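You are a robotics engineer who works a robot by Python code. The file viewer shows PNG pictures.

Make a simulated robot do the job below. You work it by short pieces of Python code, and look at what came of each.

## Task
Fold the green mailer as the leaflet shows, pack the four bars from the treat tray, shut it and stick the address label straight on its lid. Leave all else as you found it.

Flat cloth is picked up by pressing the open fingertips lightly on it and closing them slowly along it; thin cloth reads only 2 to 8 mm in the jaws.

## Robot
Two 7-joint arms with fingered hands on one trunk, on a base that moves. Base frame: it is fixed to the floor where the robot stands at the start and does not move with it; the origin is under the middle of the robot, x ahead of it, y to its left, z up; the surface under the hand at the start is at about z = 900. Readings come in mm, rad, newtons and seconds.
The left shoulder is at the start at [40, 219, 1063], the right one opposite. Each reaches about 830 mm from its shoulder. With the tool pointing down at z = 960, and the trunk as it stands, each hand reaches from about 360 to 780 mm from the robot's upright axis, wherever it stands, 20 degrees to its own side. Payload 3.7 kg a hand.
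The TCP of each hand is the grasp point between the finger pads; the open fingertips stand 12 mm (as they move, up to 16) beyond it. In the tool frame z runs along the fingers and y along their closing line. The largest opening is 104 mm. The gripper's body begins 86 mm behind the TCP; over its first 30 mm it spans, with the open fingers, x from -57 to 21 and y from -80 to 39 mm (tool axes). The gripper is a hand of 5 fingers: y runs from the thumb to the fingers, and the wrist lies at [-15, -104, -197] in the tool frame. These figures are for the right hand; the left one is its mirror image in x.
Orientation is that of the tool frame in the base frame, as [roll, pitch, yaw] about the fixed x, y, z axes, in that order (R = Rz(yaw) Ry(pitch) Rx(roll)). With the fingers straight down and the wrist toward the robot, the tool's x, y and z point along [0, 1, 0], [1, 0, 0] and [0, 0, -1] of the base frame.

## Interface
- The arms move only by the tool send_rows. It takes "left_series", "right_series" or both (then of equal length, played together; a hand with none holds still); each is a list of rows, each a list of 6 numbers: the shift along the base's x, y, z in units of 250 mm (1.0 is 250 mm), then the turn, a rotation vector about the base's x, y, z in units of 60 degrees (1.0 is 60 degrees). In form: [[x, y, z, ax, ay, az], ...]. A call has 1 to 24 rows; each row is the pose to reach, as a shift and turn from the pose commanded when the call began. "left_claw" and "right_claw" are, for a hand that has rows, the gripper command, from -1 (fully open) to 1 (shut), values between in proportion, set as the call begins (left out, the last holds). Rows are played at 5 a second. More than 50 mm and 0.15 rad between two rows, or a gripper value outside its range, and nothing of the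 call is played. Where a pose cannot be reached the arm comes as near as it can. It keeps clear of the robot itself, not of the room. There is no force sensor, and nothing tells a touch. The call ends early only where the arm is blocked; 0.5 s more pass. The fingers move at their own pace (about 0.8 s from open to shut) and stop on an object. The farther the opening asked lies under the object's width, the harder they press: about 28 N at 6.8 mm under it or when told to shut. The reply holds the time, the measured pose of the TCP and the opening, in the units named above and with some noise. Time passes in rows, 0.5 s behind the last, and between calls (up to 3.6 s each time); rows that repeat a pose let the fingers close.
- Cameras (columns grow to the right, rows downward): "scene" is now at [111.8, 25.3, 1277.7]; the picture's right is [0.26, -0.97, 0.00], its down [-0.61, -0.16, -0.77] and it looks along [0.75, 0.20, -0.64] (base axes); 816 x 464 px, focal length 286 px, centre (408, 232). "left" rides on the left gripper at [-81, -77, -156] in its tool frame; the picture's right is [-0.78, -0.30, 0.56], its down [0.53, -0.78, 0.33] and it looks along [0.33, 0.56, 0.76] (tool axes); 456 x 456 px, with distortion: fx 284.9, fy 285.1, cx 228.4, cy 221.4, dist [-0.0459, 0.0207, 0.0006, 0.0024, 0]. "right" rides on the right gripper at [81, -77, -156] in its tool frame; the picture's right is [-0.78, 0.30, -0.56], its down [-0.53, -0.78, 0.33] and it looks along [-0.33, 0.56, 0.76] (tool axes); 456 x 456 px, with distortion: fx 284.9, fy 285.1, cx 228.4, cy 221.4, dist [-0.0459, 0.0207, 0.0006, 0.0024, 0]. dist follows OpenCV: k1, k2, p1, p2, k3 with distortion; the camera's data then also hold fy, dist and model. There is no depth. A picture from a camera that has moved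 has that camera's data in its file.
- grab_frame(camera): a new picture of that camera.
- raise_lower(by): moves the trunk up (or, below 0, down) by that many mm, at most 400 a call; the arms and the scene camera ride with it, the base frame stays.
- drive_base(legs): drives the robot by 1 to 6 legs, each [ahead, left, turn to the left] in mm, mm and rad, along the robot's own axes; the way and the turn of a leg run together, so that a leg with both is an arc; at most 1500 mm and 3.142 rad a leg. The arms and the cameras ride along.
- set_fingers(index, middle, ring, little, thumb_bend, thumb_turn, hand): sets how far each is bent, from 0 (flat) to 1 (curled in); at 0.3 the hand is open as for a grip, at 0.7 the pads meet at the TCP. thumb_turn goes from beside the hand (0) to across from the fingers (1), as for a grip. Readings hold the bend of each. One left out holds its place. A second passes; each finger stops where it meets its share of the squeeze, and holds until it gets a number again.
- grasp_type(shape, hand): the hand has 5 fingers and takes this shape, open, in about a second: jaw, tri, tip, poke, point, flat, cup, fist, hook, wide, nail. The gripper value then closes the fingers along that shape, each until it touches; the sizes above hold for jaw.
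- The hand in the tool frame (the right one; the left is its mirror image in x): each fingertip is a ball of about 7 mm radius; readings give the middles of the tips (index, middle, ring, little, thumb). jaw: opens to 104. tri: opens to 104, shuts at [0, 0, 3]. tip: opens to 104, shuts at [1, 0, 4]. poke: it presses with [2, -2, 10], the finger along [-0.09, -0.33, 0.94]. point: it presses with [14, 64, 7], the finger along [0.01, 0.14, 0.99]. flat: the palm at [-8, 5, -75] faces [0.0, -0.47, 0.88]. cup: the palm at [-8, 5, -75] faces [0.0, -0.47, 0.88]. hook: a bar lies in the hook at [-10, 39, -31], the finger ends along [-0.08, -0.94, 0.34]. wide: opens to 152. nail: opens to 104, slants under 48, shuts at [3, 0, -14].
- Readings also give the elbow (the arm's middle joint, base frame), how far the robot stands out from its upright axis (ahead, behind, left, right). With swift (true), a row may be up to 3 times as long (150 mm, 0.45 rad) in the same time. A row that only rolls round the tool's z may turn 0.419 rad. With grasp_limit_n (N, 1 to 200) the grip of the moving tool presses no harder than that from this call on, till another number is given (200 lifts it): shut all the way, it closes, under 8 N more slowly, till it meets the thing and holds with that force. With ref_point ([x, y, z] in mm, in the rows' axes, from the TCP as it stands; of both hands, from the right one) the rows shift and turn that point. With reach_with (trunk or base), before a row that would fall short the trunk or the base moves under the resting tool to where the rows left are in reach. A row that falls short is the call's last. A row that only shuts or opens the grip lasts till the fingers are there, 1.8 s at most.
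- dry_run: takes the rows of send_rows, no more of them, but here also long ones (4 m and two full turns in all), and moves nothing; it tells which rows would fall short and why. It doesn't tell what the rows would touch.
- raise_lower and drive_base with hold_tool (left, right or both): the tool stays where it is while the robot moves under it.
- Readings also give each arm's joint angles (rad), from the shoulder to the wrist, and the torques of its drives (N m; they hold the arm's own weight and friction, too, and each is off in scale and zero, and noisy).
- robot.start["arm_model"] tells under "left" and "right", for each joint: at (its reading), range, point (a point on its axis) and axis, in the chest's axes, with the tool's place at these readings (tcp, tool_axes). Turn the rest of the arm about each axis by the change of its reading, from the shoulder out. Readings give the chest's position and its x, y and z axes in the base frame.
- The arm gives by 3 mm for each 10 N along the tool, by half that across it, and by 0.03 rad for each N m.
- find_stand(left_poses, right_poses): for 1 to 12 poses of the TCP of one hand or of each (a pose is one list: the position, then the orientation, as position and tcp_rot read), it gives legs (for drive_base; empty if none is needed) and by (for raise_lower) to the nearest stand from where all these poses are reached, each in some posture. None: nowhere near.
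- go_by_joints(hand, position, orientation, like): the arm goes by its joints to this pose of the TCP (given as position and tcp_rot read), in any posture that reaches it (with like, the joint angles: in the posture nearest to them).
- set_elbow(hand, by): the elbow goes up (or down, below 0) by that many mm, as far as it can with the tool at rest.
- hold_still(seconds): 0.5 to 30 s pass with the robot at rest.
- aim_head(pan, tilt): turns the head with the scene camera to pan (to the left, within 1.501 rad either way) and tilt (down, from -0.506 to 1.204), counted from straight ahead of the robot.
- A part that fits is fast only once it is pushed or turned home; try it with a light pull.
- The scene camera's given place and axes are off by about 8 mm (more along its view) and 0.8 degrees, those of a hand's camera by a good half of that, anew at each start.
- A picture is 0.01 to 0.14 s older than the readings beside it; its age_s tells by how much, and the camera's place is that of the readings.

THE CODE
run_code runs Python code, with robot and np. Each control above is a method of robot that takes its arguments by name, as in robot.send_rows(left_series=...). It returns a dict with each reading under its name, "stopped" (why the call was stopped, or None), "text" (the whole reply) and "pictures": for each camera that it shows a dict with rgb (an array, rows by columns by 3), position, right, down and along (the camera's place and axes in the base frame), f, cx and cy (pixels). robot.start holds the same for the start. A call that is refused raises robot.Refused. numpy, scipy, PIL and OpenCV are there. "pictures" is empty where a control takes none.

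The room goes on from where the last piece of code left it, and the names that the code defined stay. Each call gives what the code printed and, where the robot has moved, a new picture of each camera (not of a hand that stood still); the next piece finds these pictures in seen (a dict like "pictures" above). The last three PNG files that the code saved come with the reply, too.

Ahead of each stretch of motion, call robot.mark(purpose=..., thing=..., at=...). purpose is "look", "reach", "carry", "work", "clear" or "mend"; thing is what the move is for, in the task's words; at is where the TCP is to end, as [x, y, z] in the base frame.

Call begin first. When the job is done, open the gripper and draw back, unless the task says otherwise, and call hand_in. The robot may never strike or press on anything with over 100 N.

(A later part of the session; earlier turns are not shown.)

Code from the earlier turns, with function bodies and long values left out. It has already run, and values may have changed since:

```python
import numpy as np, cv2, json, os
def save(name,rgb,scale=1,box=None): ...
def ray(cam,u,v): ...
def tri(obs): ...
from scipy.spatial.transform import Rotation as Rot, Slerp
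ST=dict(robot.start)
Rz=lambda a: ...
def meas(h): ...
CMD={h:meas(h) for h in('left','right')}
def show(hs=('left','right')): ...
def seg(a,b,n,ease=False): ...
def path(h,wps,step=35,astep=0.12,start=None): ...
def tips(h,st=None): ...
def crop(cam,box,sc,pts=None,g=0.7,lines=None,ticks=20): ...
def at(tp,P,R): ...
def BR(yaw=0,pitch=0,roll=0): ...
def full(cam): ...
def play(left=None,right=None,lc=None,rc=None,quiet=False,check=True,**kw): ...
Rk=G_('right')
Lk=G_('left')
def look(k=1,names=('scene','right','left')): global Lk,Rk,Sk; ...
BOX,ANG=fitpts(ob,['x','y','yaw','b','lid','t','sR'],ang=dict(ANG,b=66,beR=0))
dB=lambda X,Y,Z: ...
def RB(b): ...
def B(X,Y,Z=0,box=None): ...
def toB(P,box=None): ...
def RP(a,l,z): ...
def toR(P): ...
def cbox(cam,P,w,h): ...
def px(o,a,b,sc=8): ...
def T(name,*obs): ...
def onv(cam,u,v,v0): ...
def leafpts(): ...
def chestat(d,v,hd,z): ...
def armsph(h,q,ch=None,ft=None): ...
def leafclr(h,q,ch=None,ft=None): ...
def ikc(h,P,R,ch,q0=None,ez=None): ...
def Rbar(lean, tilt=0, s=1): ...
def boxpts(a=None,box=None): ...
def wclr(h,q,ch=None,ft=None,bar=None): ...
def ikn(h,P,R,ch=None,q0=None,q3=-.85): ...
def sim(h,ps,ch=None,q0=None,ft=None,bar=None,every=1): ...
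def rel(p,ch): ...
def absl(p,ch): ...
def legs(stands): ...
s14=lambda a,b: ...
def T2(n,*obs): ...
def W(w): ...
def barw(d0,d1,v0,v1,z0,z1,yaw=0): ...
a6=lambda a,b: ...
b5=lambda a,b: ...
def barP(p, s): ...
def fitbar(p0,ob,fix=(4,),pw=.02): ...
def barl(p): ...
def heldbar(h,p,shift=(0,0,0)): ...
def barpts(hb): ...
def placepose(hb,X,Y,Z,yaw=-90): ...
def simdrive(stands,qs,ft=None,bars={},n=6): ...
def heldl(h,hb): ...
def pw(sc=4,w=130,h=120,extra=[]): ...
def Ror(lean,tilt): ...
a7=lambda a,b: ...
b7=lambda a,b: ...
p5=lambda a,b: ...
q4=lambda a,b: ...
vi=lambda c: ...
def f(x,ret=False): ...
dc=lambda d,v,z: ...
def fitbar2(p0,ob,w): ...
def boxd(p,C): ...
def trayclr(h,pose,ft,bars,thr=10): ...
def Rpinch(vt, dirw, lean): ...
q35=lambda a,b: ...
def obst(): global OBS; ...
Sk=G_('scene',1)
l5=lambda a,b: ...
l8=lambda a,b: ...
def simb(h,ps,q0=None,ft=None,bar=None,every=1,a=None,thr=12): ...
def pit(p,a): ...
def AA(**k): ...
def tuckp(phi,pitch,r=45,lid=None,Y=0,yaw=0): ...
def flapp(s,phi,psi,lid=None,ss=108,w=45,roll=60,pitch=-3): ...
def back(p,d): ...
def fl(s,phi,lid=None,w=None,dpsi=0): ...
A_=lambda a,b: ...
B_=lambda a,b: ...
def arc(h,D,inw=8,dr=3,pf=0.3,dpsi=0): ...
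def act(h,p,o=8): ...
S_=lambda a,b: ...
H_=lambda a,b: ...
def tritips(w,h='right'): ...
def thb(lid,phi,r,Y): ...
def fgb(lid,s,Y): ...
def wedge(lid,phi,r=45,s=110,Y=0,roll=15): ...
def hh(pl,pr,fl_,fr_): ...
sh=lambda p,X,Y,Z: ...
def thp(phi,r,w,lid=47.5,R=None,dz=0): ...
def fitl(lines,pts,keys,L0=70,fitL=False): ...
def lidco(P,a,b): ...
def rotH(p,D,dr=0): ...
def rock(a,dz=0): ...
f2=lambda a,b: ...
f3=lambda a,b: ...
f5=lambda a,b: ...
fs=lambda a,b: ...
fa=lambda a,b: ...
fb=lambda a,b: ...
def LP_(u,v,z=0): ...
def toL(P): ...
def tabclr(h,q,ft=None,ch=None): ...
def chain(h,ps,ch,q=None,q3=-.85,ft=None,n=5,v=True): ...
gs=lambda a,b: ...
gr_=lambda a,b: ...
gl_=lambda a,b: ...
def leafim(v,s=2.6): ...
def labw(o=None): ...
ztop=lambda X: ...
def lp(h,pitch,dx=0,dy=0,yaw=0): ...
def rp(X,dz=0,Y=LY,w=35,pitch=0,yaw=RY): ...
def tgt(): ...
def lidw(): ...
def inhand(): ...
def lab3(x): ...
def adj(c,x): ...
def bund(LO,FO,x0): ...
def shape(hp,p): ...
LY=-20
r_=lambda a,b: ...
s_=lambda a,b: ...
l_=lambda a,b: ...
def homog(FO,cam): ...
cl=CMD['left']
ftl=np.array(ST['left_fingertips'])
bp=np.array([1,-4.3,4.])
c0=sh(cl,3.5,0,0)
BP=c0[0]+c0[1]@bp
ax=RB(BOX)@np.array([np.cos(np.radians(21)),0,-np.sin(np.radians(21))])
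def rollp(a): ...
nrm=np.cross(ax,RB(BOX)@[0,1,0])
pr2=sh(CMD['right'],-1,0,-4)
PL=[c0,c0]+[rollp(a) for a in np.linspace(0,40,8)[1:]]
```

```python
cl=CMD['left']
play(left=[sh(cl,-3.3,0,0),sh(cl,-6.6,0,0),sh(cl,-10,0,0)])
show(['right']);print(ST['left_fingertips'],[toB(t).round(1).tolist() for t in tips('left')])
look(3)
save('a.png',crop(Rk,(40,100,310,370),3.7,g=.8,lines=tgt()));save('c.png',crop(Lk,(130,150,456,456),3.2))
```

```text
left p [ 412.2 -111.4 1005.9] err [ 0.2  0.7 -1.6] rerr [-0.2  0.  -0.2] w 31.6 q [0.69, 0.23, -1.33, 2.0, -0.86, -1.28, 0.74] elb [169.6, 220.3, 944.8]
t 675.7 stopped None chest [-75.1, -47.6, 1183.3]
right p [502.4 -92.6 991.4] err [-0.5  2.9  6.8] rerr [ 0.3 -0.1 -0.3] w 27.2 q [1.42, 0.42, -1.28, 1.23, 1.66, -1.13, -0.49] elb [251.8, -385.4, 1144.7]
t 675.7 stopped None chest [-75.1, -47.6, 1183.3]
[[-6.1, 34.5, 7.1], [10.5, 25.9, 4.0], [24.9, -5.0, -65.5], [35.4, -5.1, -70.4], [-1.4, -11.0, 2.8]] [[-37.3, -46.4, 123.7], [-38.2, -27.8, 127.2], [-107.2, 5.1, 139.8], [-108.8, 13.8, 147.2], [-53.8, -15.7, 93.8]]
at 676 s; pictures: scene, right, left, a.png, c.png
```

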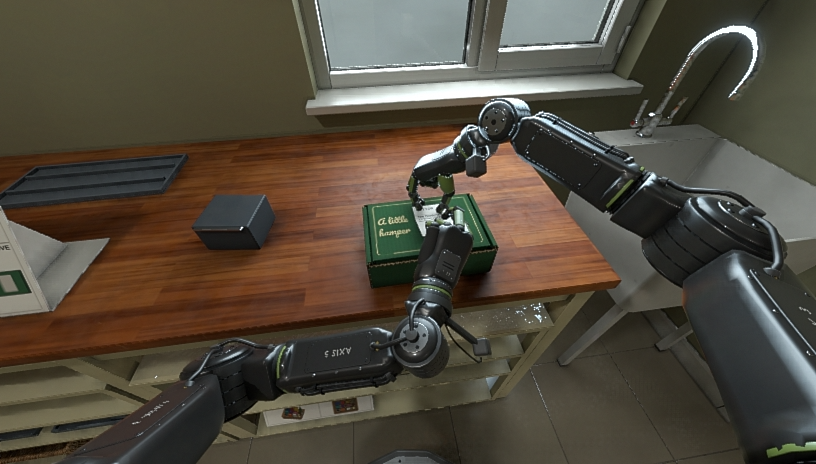

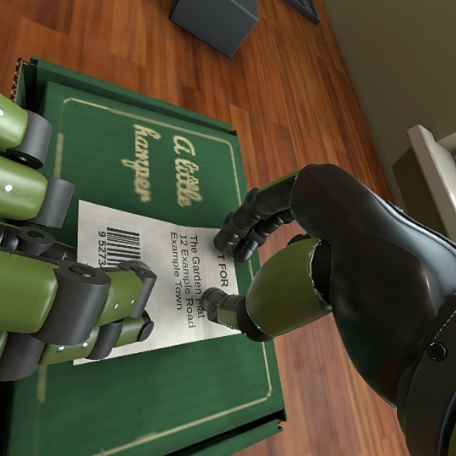

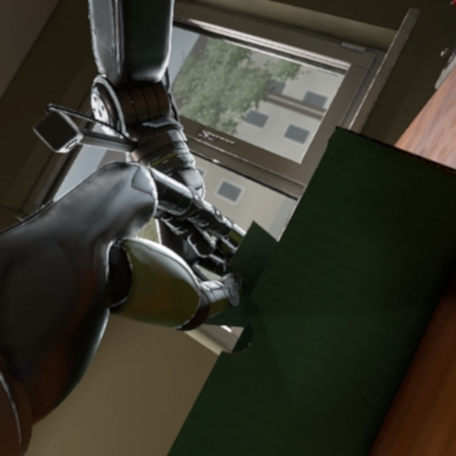

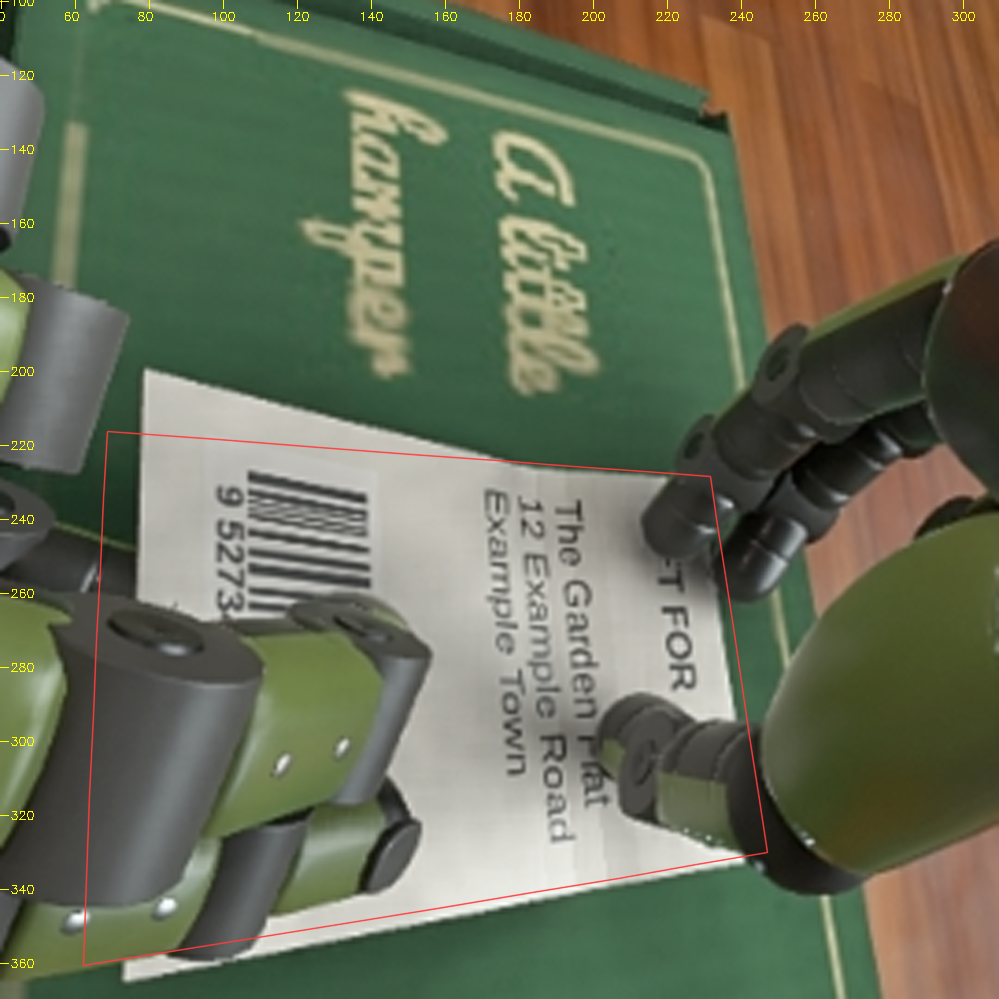

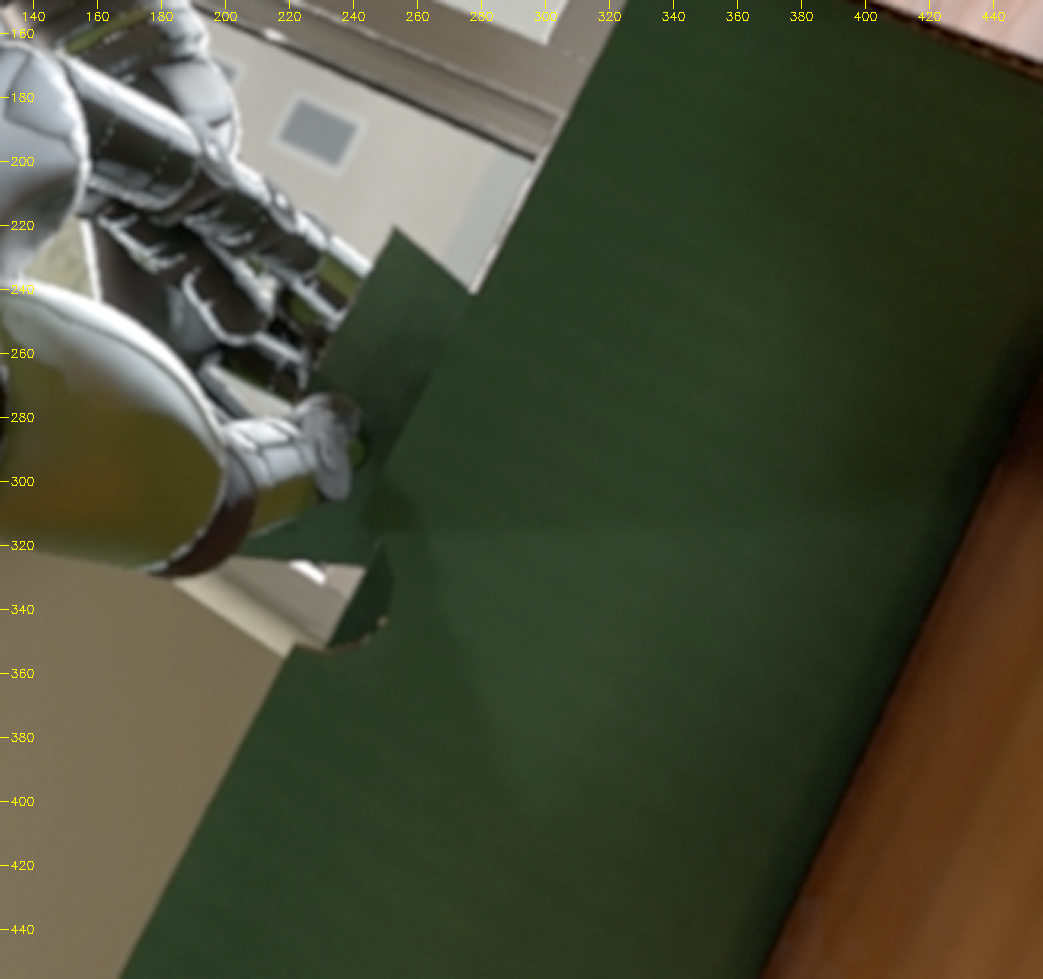

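```python
cl=CMD['left'];ftl=np.array(ST['left_fingertips']);th=tips('left')[4]
Bw=th+dB(2,0,6.8);bpt=meas('left')[1].T@(Bw-meas('left')[0]);B0=cl[0]+cl[1]@bpt
def tipp(a,dx,dz=0): return at(bpt,B0+dB(dx,0,dz),pit(cl,-a)[1])
S_=[tipp(a,dx) for a,dx in((6,-.5),(12,-1.5),(18,-3),(24,-4.5),(30,-6.5),(35,-8.5))]
q=simb('left',S_,None,ftl,None,1,thr=12)
for p in S_: print(hh(p,meas('right'),ftl,ST['right_fingertips']),[toB(p[0]+p[1]@t).round().tolist() for t in ftl[[0,1,4]]])
```

```text
[-53. -22. 106.] e0 m0.43(2) sw358 q5,6=-0.8,-1.0 elb [-330.  302.  -13.]  | thumb/lid:11
[-54. -22. 106.] e0 m0.35(2) sw352 q5,6=-0.7,-1.1 elb [-343.  280.  -15.]  | thumb/lid:11
[-55. -22. 106.] e0 m0.33(2) sw348 q5,6=-0.6,-1.2 elb [-333.  269.   -9.]  | thumb/lid:12
[-56. -22. 106.] e0 m0.32(2) sw347 q5,6=-0.5,-1.3 elb [-314.  264.    0.]  | 
[-58. -22. 105.] e0 m0.33(2) sw348 q5,6=-0.4,-1.4 elb [-291.  262.   13.]  | 
[-59. -22. 105.] e0 m0.34(2) sw351 q5,6=-0.3,-1.5 elb [-270.  263.   26.]  | 
(39, 'index', 'thenar') [[-36.0, -47.0, 124.0], [-36.0, -28.0, 127.0], [-55.0, -16.0, 96.0]]
(38, 'index', 'thenar') [[-35.0, -47.0, 122.0], [-35.0, -28.0, 125.0], [-57.0, -16.0, 96.0]]
(35, 'palm', 'cam') [[-34.0, -47.0, 120.0], [-34.0, -28.0, 123.0], [-59.0, -16.0, 96.0]]
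(31, 'palm', 'cam') [[-34.0, -47.0, 117.0], [-33.0, -28.0, 121.0], [-61.0, -16.0, 97.0]]
(28, 'palm', 'cam') [[-35.0, -47.0, 115.0], [-34.0, -28.0, 118.0], [-64.0, -16.0, 97.0]]
(28, 'palm', 'cam') [[-36.0, -47.0, 113.0], [-34.0, -28.0, 116.0], [-66.0, -16.0, 98.0]]
at 676 s; pictures: none, as the robot has not moved
```

```python
play(left=S_[:5])
show(['right']);print(ST['left_fingertips'],[toB(t).round(1).tolist() for t in tips('left')])
look(3)
save('a.png',crop(Rk,(20,100,310,390),3.5,g=.8,lines=tgt()));save('c.png',crop(Lk,(130,150,456,456),3.2,g=.55))
```

```text
left p [ 405.8 -112.  1007.4] err [-1.5  0.9 -0.1] rerr [-0.  -0.3 -0.2] w 40.9 q [0.75, 0.11, -1.05, 2.08, -0.22, -1.54, 0.53] elb [187.9, 183.6, 958.2]
t 677.4 stopped None chest [-76.7, -48.0, 1183.7]
right p [502.6 -93.1 992.9] err [-0.3  2.4  8.3] rerr [ 0.  -0.1 -0.3] w 24.8 q [1.42, 0.42, -1.28, 1.23, 1.66, -1.14, -0.49] elb [251.8, -385.4, 1144.7]
t 677.4 stopped None chest [-76.7, -48.0, 1183.7]
[[-6.2, 44.8, 5.8], [10.5, 25.9, 4.0], [24.9, -5.0, -65.5], [35.4, -5.1, -70.4], [-1.8, -10.2, 2.3]] [[-30.2, -52.1, 121.1], [-35.0, -27.4, 118.5], [-88.7, 5.3, 163.6], [-86.4, 14.1, 170.9], [-65.0, -16.0, 97.9]]
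at 677 s; pictures: scene, left, a.png, c.png
```

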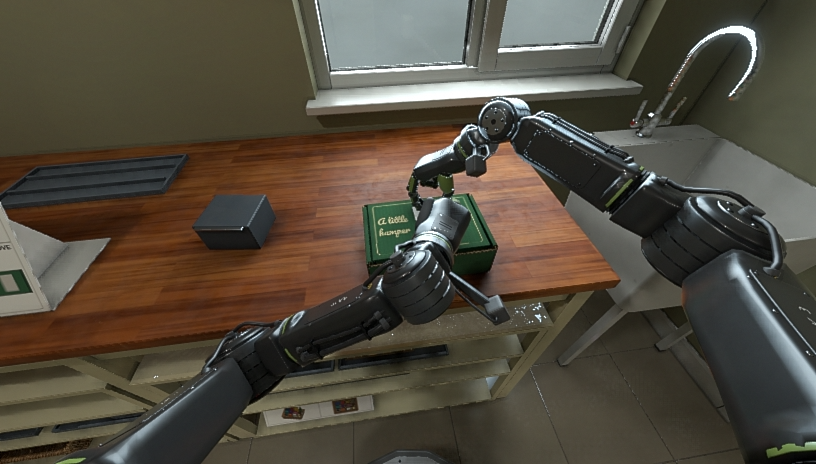

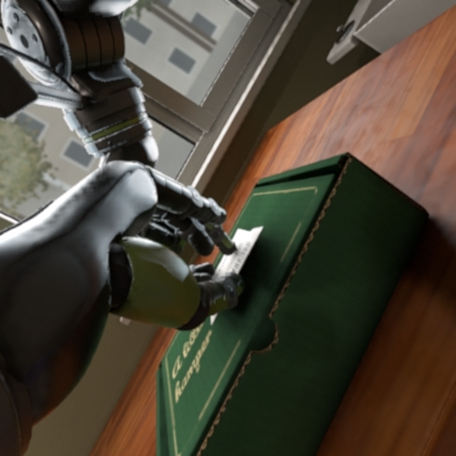

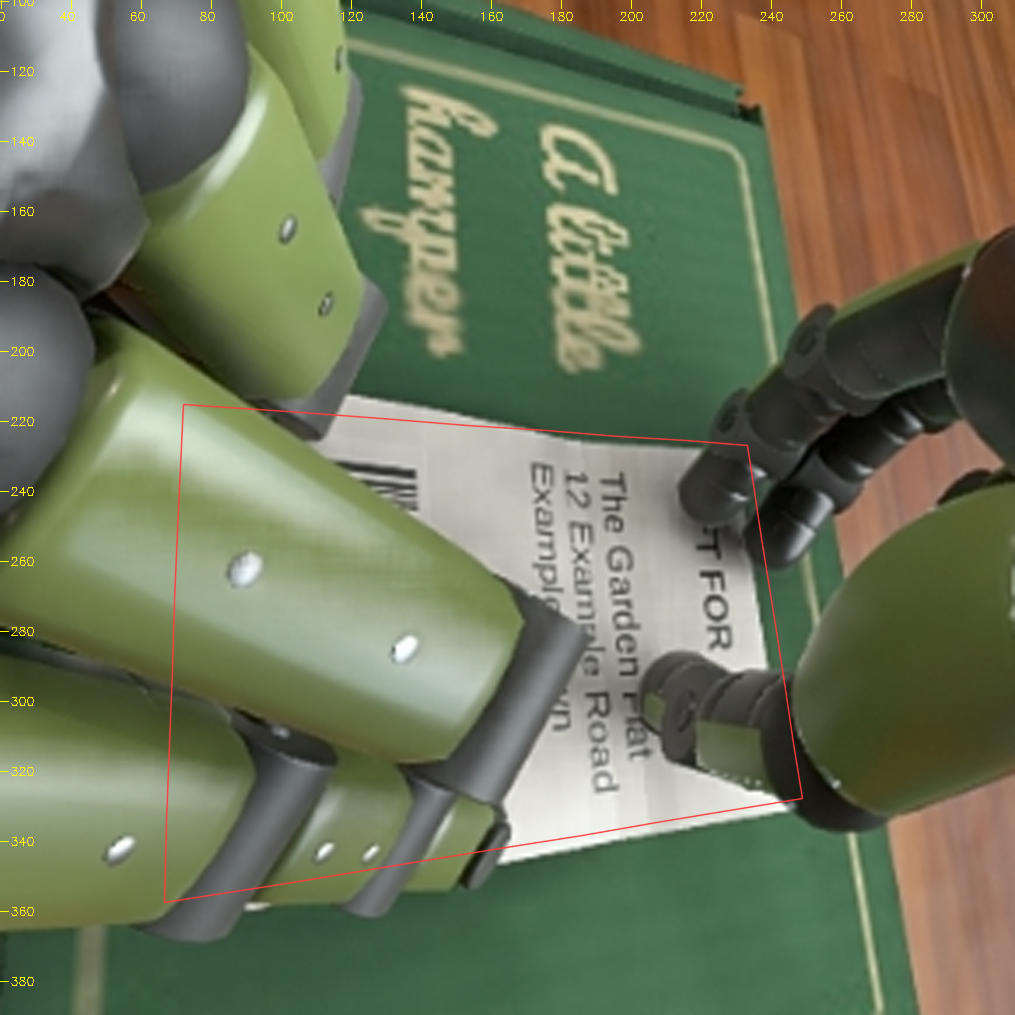

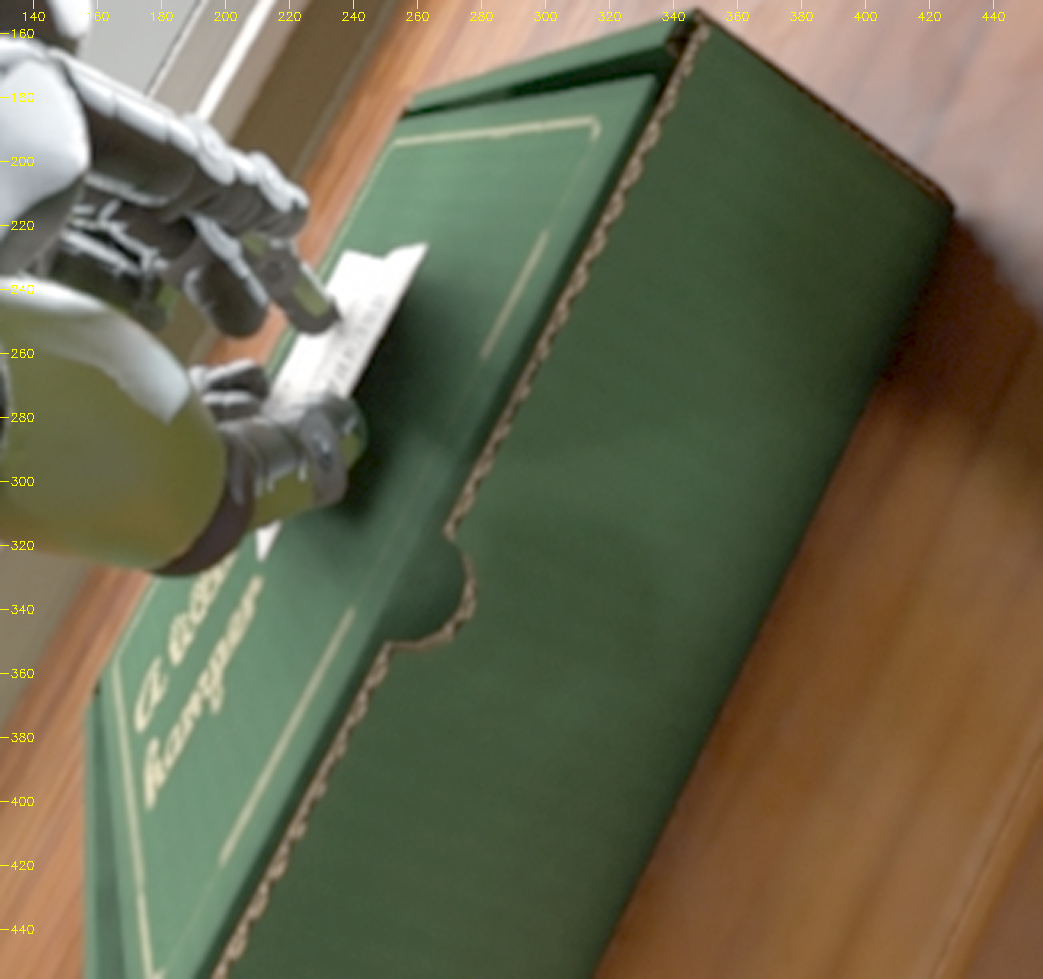

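```python
l_=lambda a,b:(Lk,*px((130,150),a,b,3.2));r_=lambda a,b:(Rk,*px((20,100),a,b,3.5))
for nm,o in(('NR',l_(428,243)),('NL',l_(263,562)),('kink',l_(384,259)),('FR',l_(344,250))):
    p,d=ray(*o);p=toB(p);d=RB(BOX).T@d
    for Y in((-58,) if nm!='NL' else (18,)): print(nm,(p+d*(Y-p[1])/d[1]).round(1))
X,e=tri([l_(428,243),r_(243,909)]);print(toB(X),e)
save('a.png',crop(Lk,(190,210,290,330),8,g=.6))
```

```text
NR [-71.1 -58.  101.7]
NL [-43.3  18.   90.7]
kink [ -3.6 -58.   86. ]
FR [ 32.5 -58.   87. ]
[-46.5 -60.7  92.7] [0.9, 0.9]
at 677 s; pictures: a.png
```

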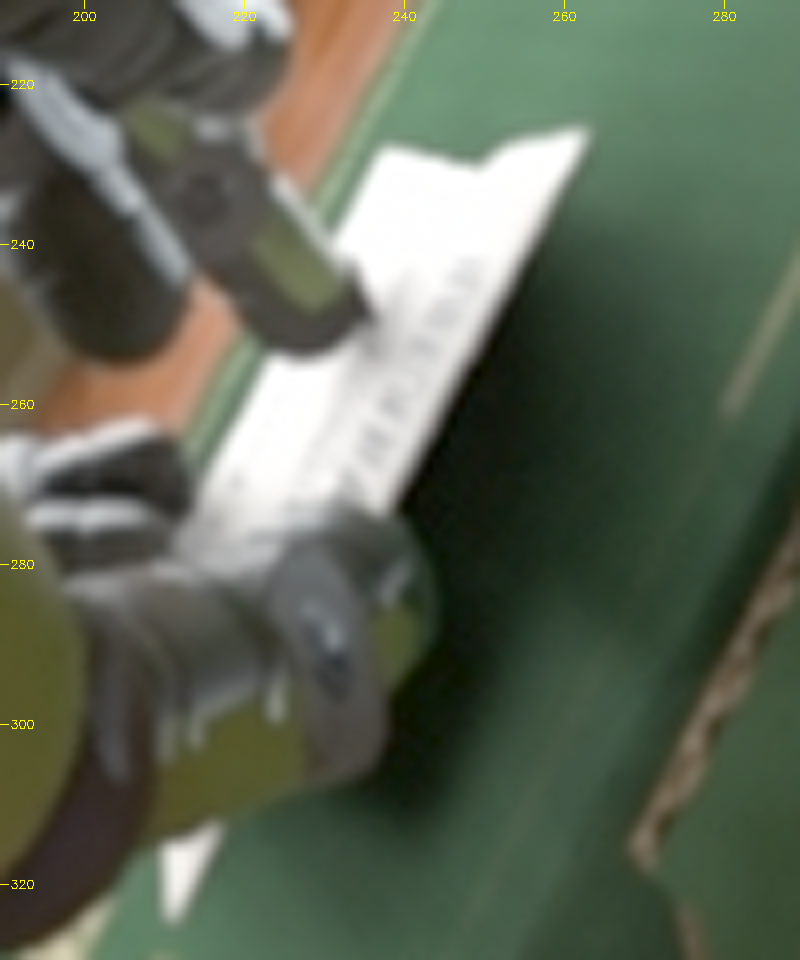

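```python
cl=CMD['left']
lrest=(B(-120,120,175),BR(-5,32,-25))
robot.mark(purpose='clear',thing="address label",at=lrest[0].tolist())
play(left=path('left',[(*sh(cl,-16,0,2),6)]))
look(2,('left','right'))
save('a.png',crop(Rk,(20,100,310,390),3.5,g=.8,lines=tgt()));save('c.png',crop(Lk,(130,150,456,456),3.2,g=.55))
P=path('left',[(*sh(cl,-35,25,25),20),(*lrest,35)])
q=simb('left',P,None,None,None,1,thr=15)
print(np.degrees(Rot.from_matrix(cl[1]@lrest[1].T).magnitude()),np.degrees(Rot.from_matrix(cl[1]@BR(-5,32,25).T).magnitude()))
```

```text
left p [ 391.1 -116.1 1009.2] err [-0.4 -0.6 -0.3] rerr [ 0.1  0.3 -0.3] w 44.0 q [0.74, 0.1, -1.06, 2.1, -0.23, -1.58, 0.53] elb [188.2, 181.0, 954.3]
t 679.2 stopped None chest [-76.8, -48.3, 1183.7]
[-83.  -9. 119.] e0 m0.35(4) sw322 q5,6=-0.3,-1.6 elb [-273.  278.   22.]  | 
[-93.   3. 130.] e0 m0.28(4) sw305 q5,6=-0.4,-1.6 elb [-285.  270.   16.]  | 
[-97.  20. 137.] e0 m0.21(4) sw286 q5,6=-0.3,-1.6 elb [-284.  284.   14.]  | 
[-101.   37.  143.] e0 m0.14(4) sw267 q5,6=-0.3,-1.7 elb [-273.  305.   18.]  | 
[-104.   53.  150.] e0 m0.07(4) sw249 q5,6=-0.2,-1.7 elb [-260.  331.   25.]  | 
[-108.   70.  156.] e0 m0.01(4) sw231 q5,6=-0.1,-1.7 elb [-248.  361.   37.]  | 
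[-112.   87.  162.] e12 m0.00(4) sw228 q5,6=-0.1,-1.7 elb [-243.  370.   42.]  | 
[-116.  103.  169.] e26 m0.00(4) sw228 q5,6=0.1,-1.7 elb [-222.  399.   70.]  | 
[-120.  120.  175.] e40 m0.00(4) sw228 q5,6=0.3,-1.6 elb [-194.  460.  143.]  | 
41.77713716420131 39.54651813391563
at 679 s; pictures: scene, left, a.png, c.png
```

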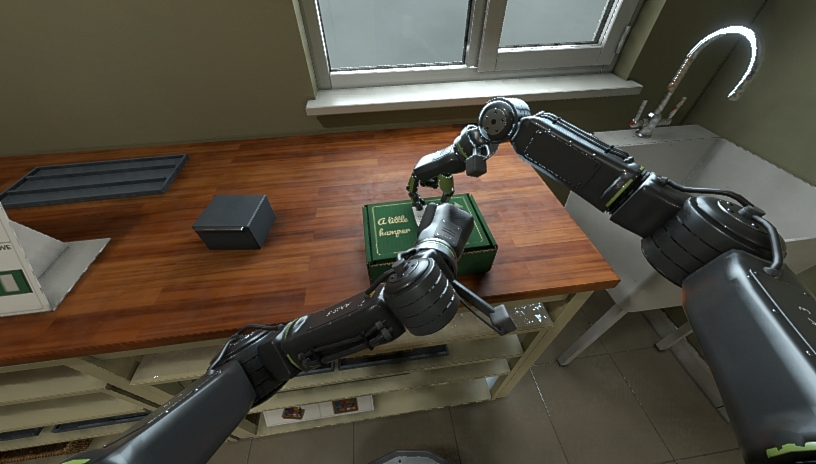

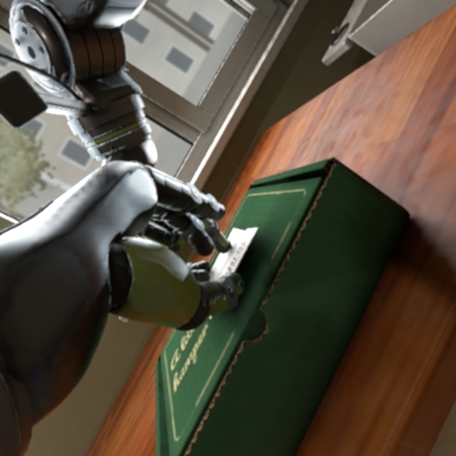

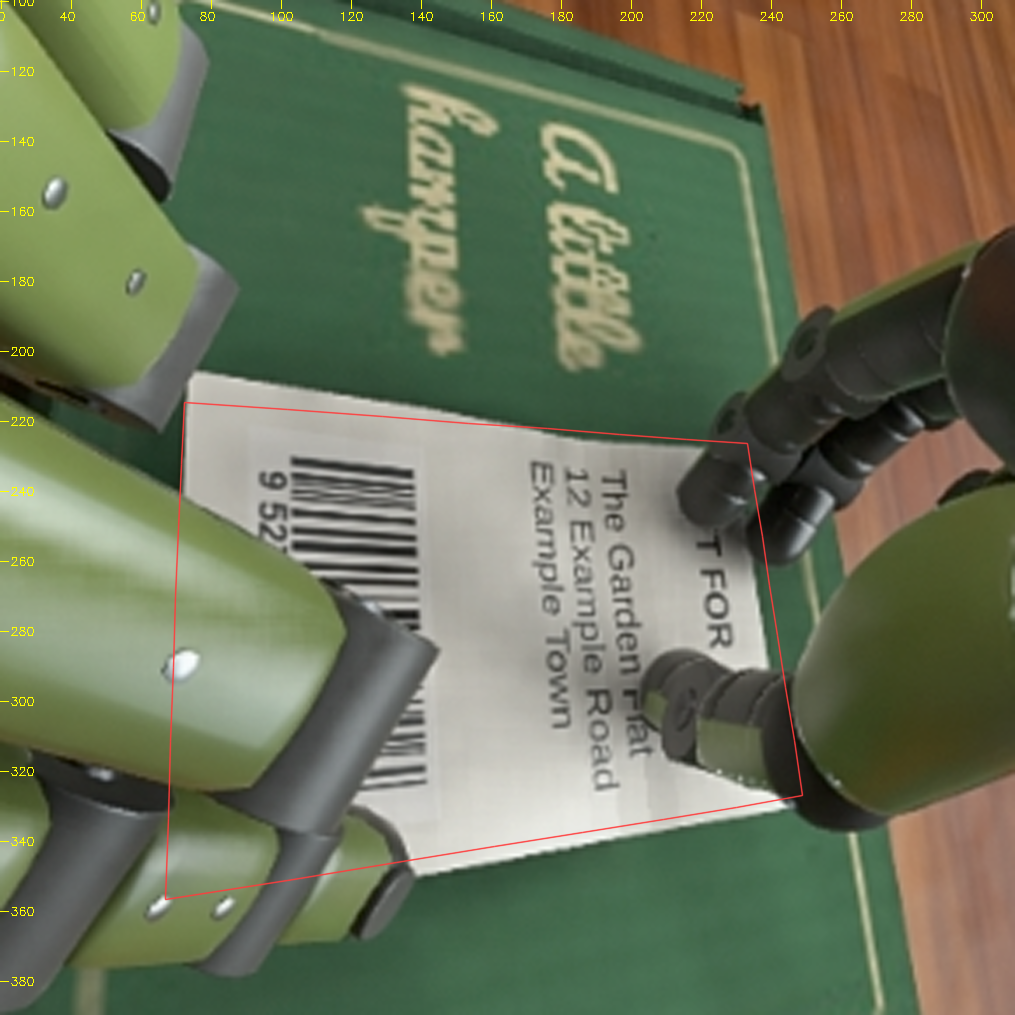

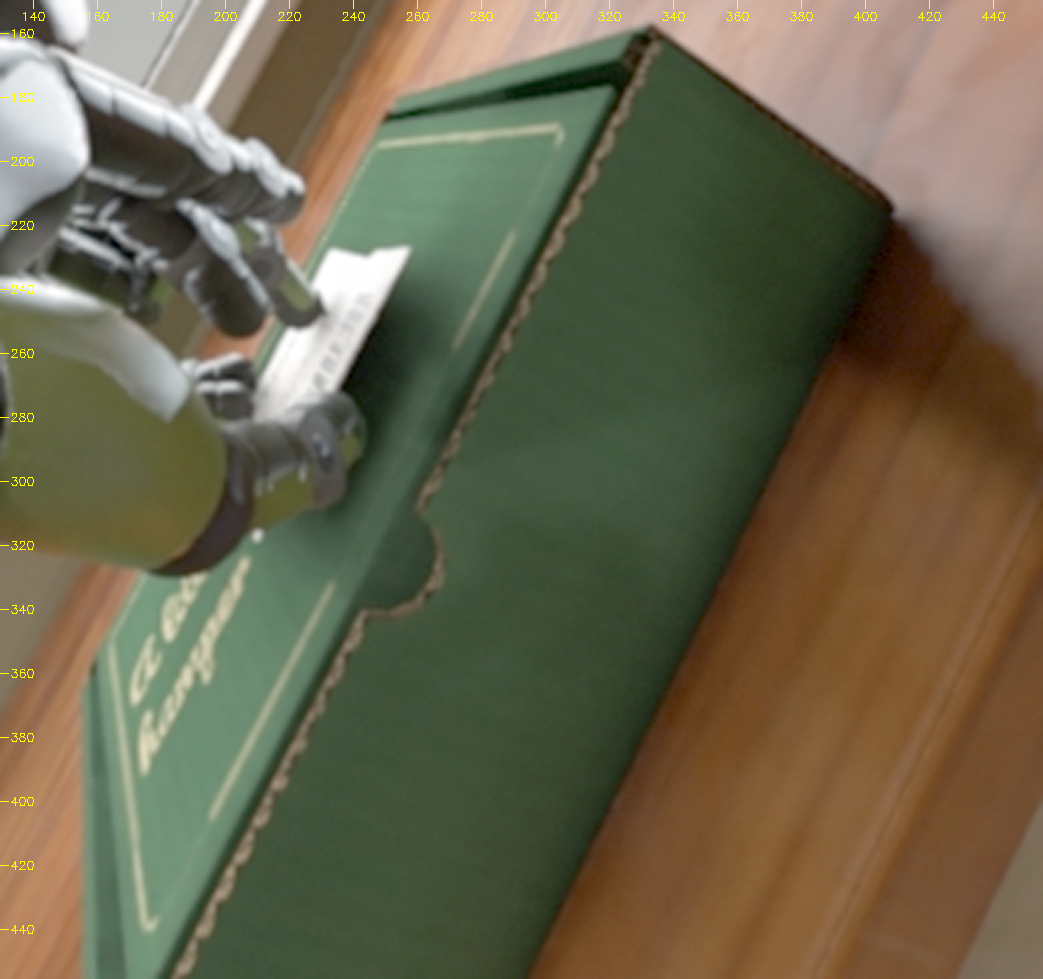

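```python
cl=CMD['left']
print(np.round(RB(BOX).T@cl[1],2))
for yaw,P3 in((-20,(-50,200,150)),(-35,(-50,190,150)),(-45,(-60,190,160))):
    R2=RB(BOX)@Rz(yaw)@RB(BOX).T@cl[1]
    lrest=(B(*P3),R2);print(yaw)
    P=path('left',[(cl[0]+dB(-8,28,24),RB(BOX)@Rz(yaw*.15)@RB(BOX).T@cl[1],20),(*lrest,38)])
    q=simb('left',P,None,tritips(100,'left'),None,1,thr=15)
```

```text
[[ 0.5  0.6  0.6]
 [ 0.8 -0.6 -0. ]
 [ 0.3  0.5 -0.8]]
-20
[-78.  -8. 119.] e0 m0.35(4) sw322 q5,6=-0.3,-1.6 elb [-264.  287.   26.]  | 
[-82.   6. 131.] e0 m0.28(4) sw305 q5,6=-0.2,-1.6 elb [-264.  293.   25.]  | 
[-76.  39. 135.] e0 m0.20(4) sw282 q5,6=-0.0,-1.5 elb [-244.  345.   39.]  | 
[-71.  71. 138.] e0 m0.13(4) sw264 q5,6=0.1,-1.5 elb [-227.  407.   67.]  | 
[-66. 103. 141.] e0 m0.09(4) sw253 q5,6=0.3,-1.3 elb [-226.  470.  103.]  | 
[-61. 135. 144.] e0 m0.07(4) sw248 q5,6=0.4,-1.1 elb [-242.  527.  143.]  | 
[-55. 168. 147.] e0 m0.08(4) sw251 q5,6=0.6,-0.9 elb [-269.  572.  182.]  | 
[-50. 200. 150.] e0 m0.12(4) sw261 q5,6=0.7,-0.7 elb [-301.  603.  217.]  | 
-35
[-78.  -8. 119.] e0 m0.34(4) sw320 q5,6=-0.2,-1.5 elb [-262.  292.   27.]  | 
[-82.   6. 131.] e0 m0.27(4) sw302 q5,6=-0.2,-1.6 elb [-258.  303.   28.]  | 
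[-75.  43. 135.] e0 m0.18(4) sw277 q5,6=0.1,-1.5 elb [-232.  377.   53.]  | 
[-69.  80. 139.] e0 m0.13(4) sw265 q5,6=0.4,-1.2 elb [-224.  459.   98.]  | 
[-63. 117. 143.] e0 m0.14(4) sw265 q5,6=0.6,-1.0 elb [-241.  529.  146.]  | 
[-56. 153. 146.] e0 m0.18(4) sw279 q5,6=0.9,-0.7 elb [-271.  576.  189.]  | 
[-50. 190. 150.] e0 m0.27(4) sw302 q5,6=1.3,-0.5 elb [-301.  604.  220.]  | 
-45
[-78.  -8. 119.] e0 m0.34(4) sw319 q5,6=-0.2,-1.5 elb [-261.  294.   27.]  | 
[-82.   6. 131.] e0 m0.27(4) sw301 q5,6=-0.1,-1.5 elb [-255.  309.   30.]  | 
[-78.  37. 136.] e0 m0.18(4) sw279 q5,6=0.1,-1.4 elb [-231.  377.   55.]  | 
[-74.  68. 141.] e0 m0.14(4) sw267 q5,6=0.4,-1.2 elb [-221.  450.   95.]  | 
[-71.  98. 146.] e0 m0.14(4) sw267 q5,6=0.6,-1.0 elb [-232.  514.  139.]  | 
[-67. 129. 150.] e0 m0.18(4) sw278 q5,6=0.9,-0.7 elb [-256.  559.  177.]  | 
[-64. 159. 155.] e0 m0.25(4) sw298 q5,6=1.3,-0.6 elb [-280.  588.  206.]  | 
[-60. 190. 160.] e0 m0.35(4) sw324 q5,6=1.8,-0.6 elb [-299.  604.  224.]  |
at 679 s; pictures: none, as the robot has not moved
```

```python
Rzb=lambda a:RB(BOX)@Rz(a)@RB(BOX).T
lrest=(B(-48,185,150),Rzb(-35)@cl[1]);lm=(cl[0]+dB(-6,30,26),Rzb(-5)@cl[1])
robot.mark(purpose='clear',thing="address label",at=lrest[0].tolist())
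play(left=path('left',[(*lm,20)]),quiet=True)
play(left=path('left',[(*lrest,36)]),lc=-1)
pm=rp(-4.5,-7,Y=LY-1,yaw=60,pitch=1)
robot.mark(purpose='work',thing="address label",at=pm[0].tolist())
P=path('right',[(*rp(38,10,Y=LY,yaw=60,pitch=1),10),(*rp(20,22,Y=LY,yaw=60,pitch=1),14),(*rp(-4.5,18,Y=LY-1,yaw=60,pitch=1),14)])
play(right=P)
look(3)
save('a.png',crop(Rk,(60,100,350,390),3.5,g=.8,lines=tgt()));save('b.png',crop(Sk,(355,165,505,290),7,g=1.0));save('c.png',crop(Lk,full(Lk),2.3,g=.6))
```

```text
left p [ 382.4   93.9 1054. ] err [-0.7  1.4  2. ] rerr [-0.4 -0.1 -0.2] w 98.7 q [0.63, 1.13, -0.55, 2.25, 1.32, -0.66, -0.3] elb [71.7, 452.0, 1081.6]
t 681.9 stopped None chest [-76.4, -46.2, 1184.8]
right p [ 459.4 -102.5 1008.1] err [-0.3  1.2 -0.6] rerr [ 0.1  0.  -0.3] w 25.4 q [1.42, 0.55, -1.28, 1.48, 1.64, -1.13, -0.35] elb [236.8, -421.5, 1150.5]
t 684.2 stopped None chest [-74.0, -47.7, 1187.5]
at 684 s; pictures: scene, right, left, a.png, b.png, c.png
```

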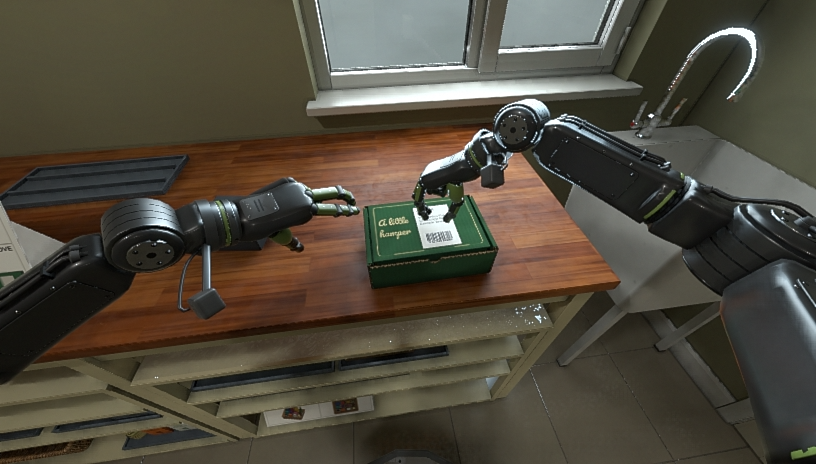

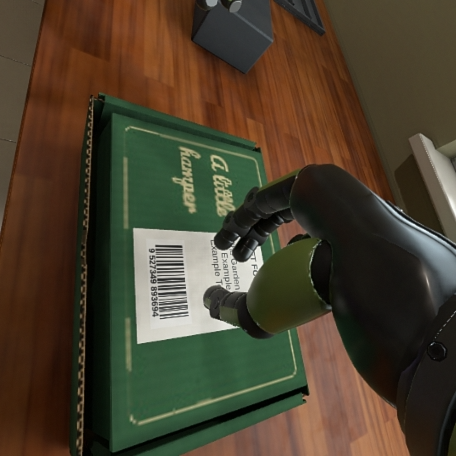

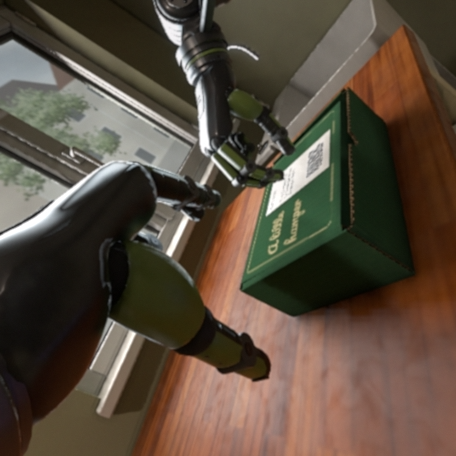

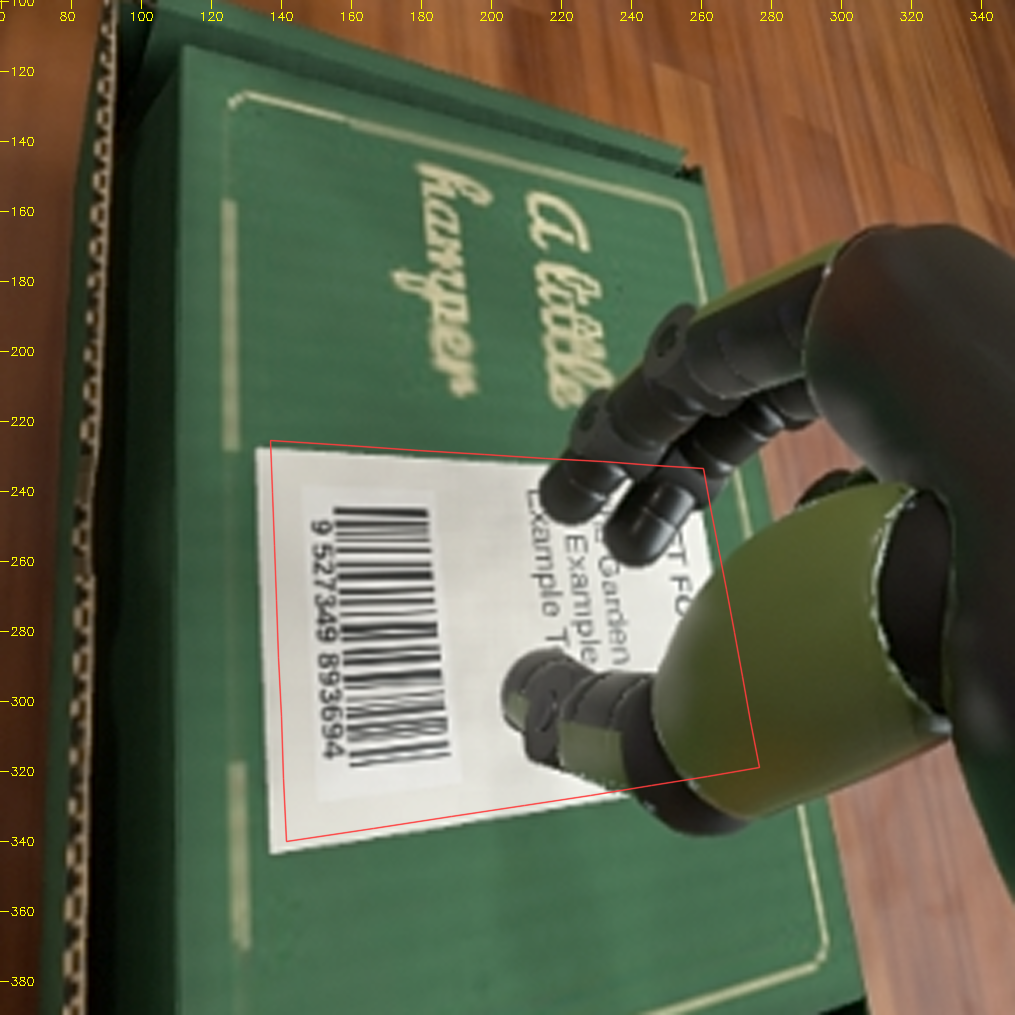

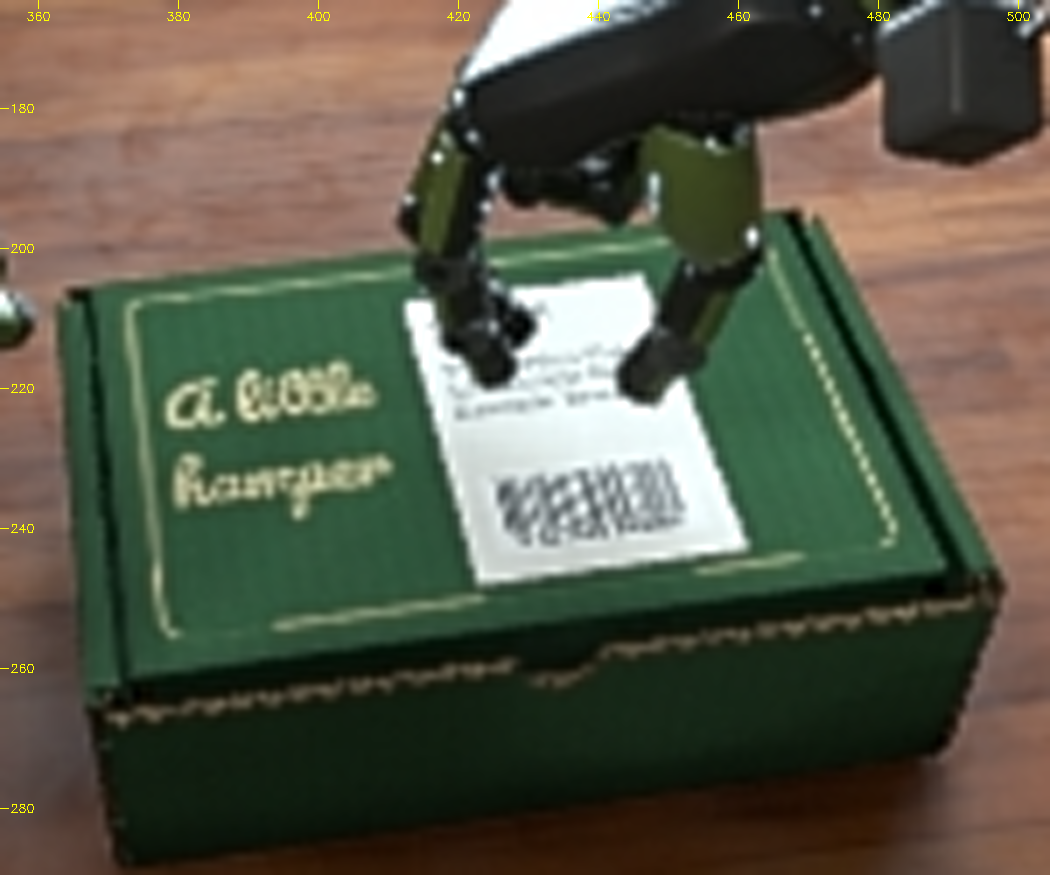

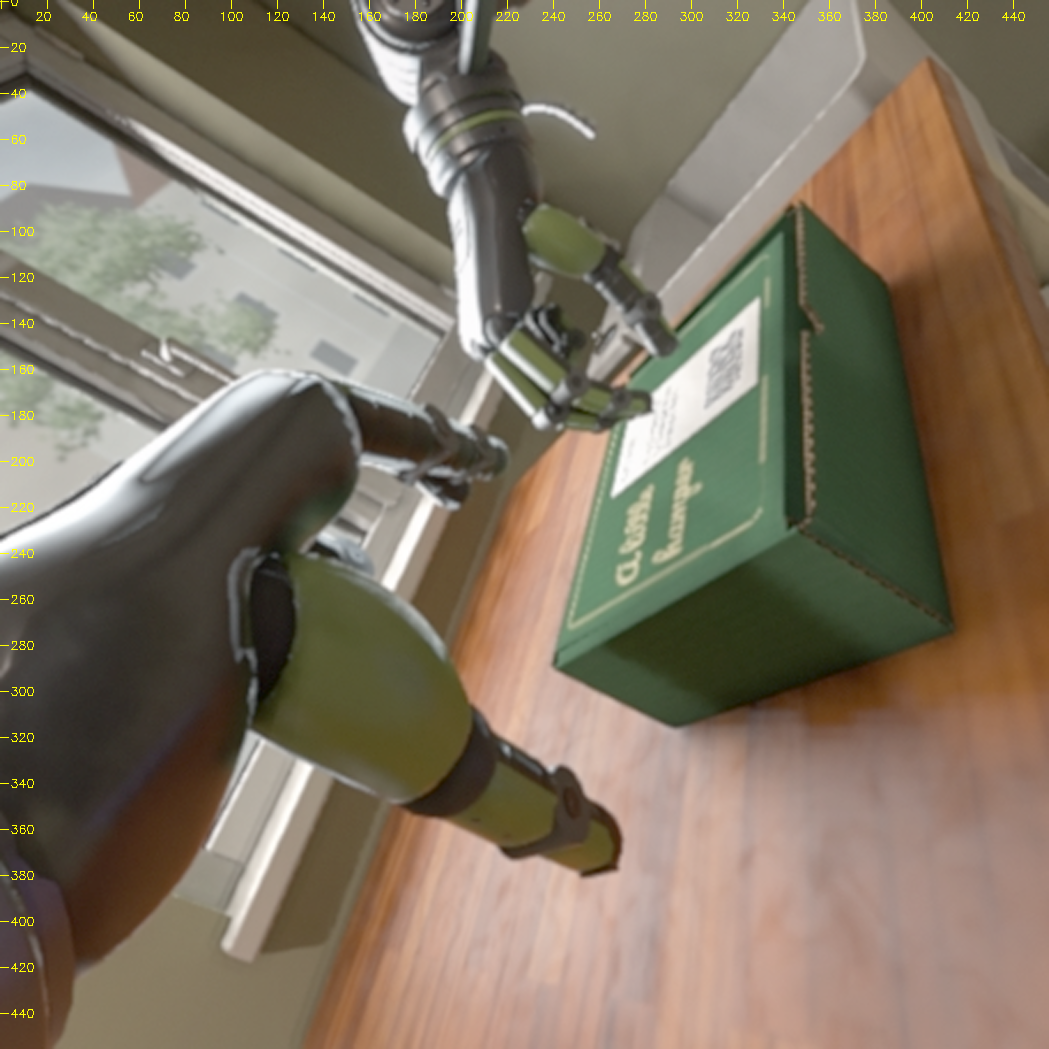

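```python
def labpos(fr,lb):
    Hm=cv2.getPerspectiveTransform(np.float32(fr),np.float32([[72.5,102.3],[72.5,-102.3],[-61.5,102.3],[-61.5,-102.3]]))
    q=cv2.perspectiveTransform(np.float32(lb)[None],Hm)[0];u=(q[0]+q[1]-q[2]-q[3])/2;v=(q[0]+q[2]-q[1]-q[3])/2
    print(q.round(1).tolist(),'centre',q.mean(0).round(1),'yaw',np.degrees([np.arctan2(u[1],u[0]),np.arctan2(-v[0],v[1])]).round(1))
labpos([(130,302),(765,230),(168,637),(900,547)],[(402,301),(643,274),(476,584),(750,546)])
pm=rp(-5,-7,Y=LY-1,yaw=60,pitch=1);pn=rp(-42,-7.5,Y=LY-1,yaw=60,pitch=1)
play(right=path('right',[(*rp(-5,4,Y=LY-1,yaw=60,pitch=1),8),(*pm,4)])+[pm]*3)
print([toB(t).round(1).tolist() for t in tips('right')])
P=path('right',[(*rp(-7,8,Y=LY-1,yaw=60,pitch=1),9),(*rp(-24,13,Y=LY-1,yaw=60,pitch=1),20),(*rp(-41,6,Y=LY-1,yaw=60,pitch=1),20),(*pn,4.5)])
robot.mark(purpose='work',thing="address label",at=pn[0].tolist())
play(right=P+[pn]*3)
print([toB(t).round(1).tolist() for t in tips('right')])
look(3)
save('a.png',crop(Rk,(100,100,390,390),3.5,g=.8,lines=tgt()));save('b.png',crop(Sk,(355,165,505,290),7,g=1.0));save('c.png',crop(Lk,(220,70,430,330),4,g=.6))
```

```text
[[58.900001525878906, 17.799999237060547], [58.70000076293945, -59.0], [-56.29999923706055, 16.299999237060547], [-54.70000076293945, -61.599998474121094]] centre [  1.7 -21.6] yaw [1.  0.5]
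right p [ 460.1 -105.   991.3] err [ 0.9 -1.2  7.6] rerr [ 0.  -0.1 -0.4] w 23.8 q [1.39, 0.55, -1.29, 1.48, 1.62, -1.11, -0.37] elb [236.9, -420.0, 1143.3]
t 686.3 stopped None chest [-76.3, -46.4, 1187.3]
[[-1.5, -1.8, 85.9], [13.6, -10.8, 85.8], [13.3, -41.3, 144.9], [22.2, -48.4, 151.4], [-15.3, -40.7, 86.3]]
right p [ 424.5 -109.9  989. ] err [ 1.8 -0.1  7. ] rerr [ 0.2 -0.3 -0.3] w 25.2 q [1.39, 0.64, -1.32, 1.66, 1.6, -1.08, -0.26] elb [220.6, -446.1, 1140.6]
t 688.5 stopped None chest [-76.6, -47.0, 1184.9]
[[-37.5, -0.8, 83.7], [-22.3, -9.8, 83.6], [-22.8, -40.5, 142.6], [-13.9, -47.6, 149.1], [-51.2, -39.7, 83.9]]
at 689 s; pictures: scene, right, a.png, b.png, c.png
```

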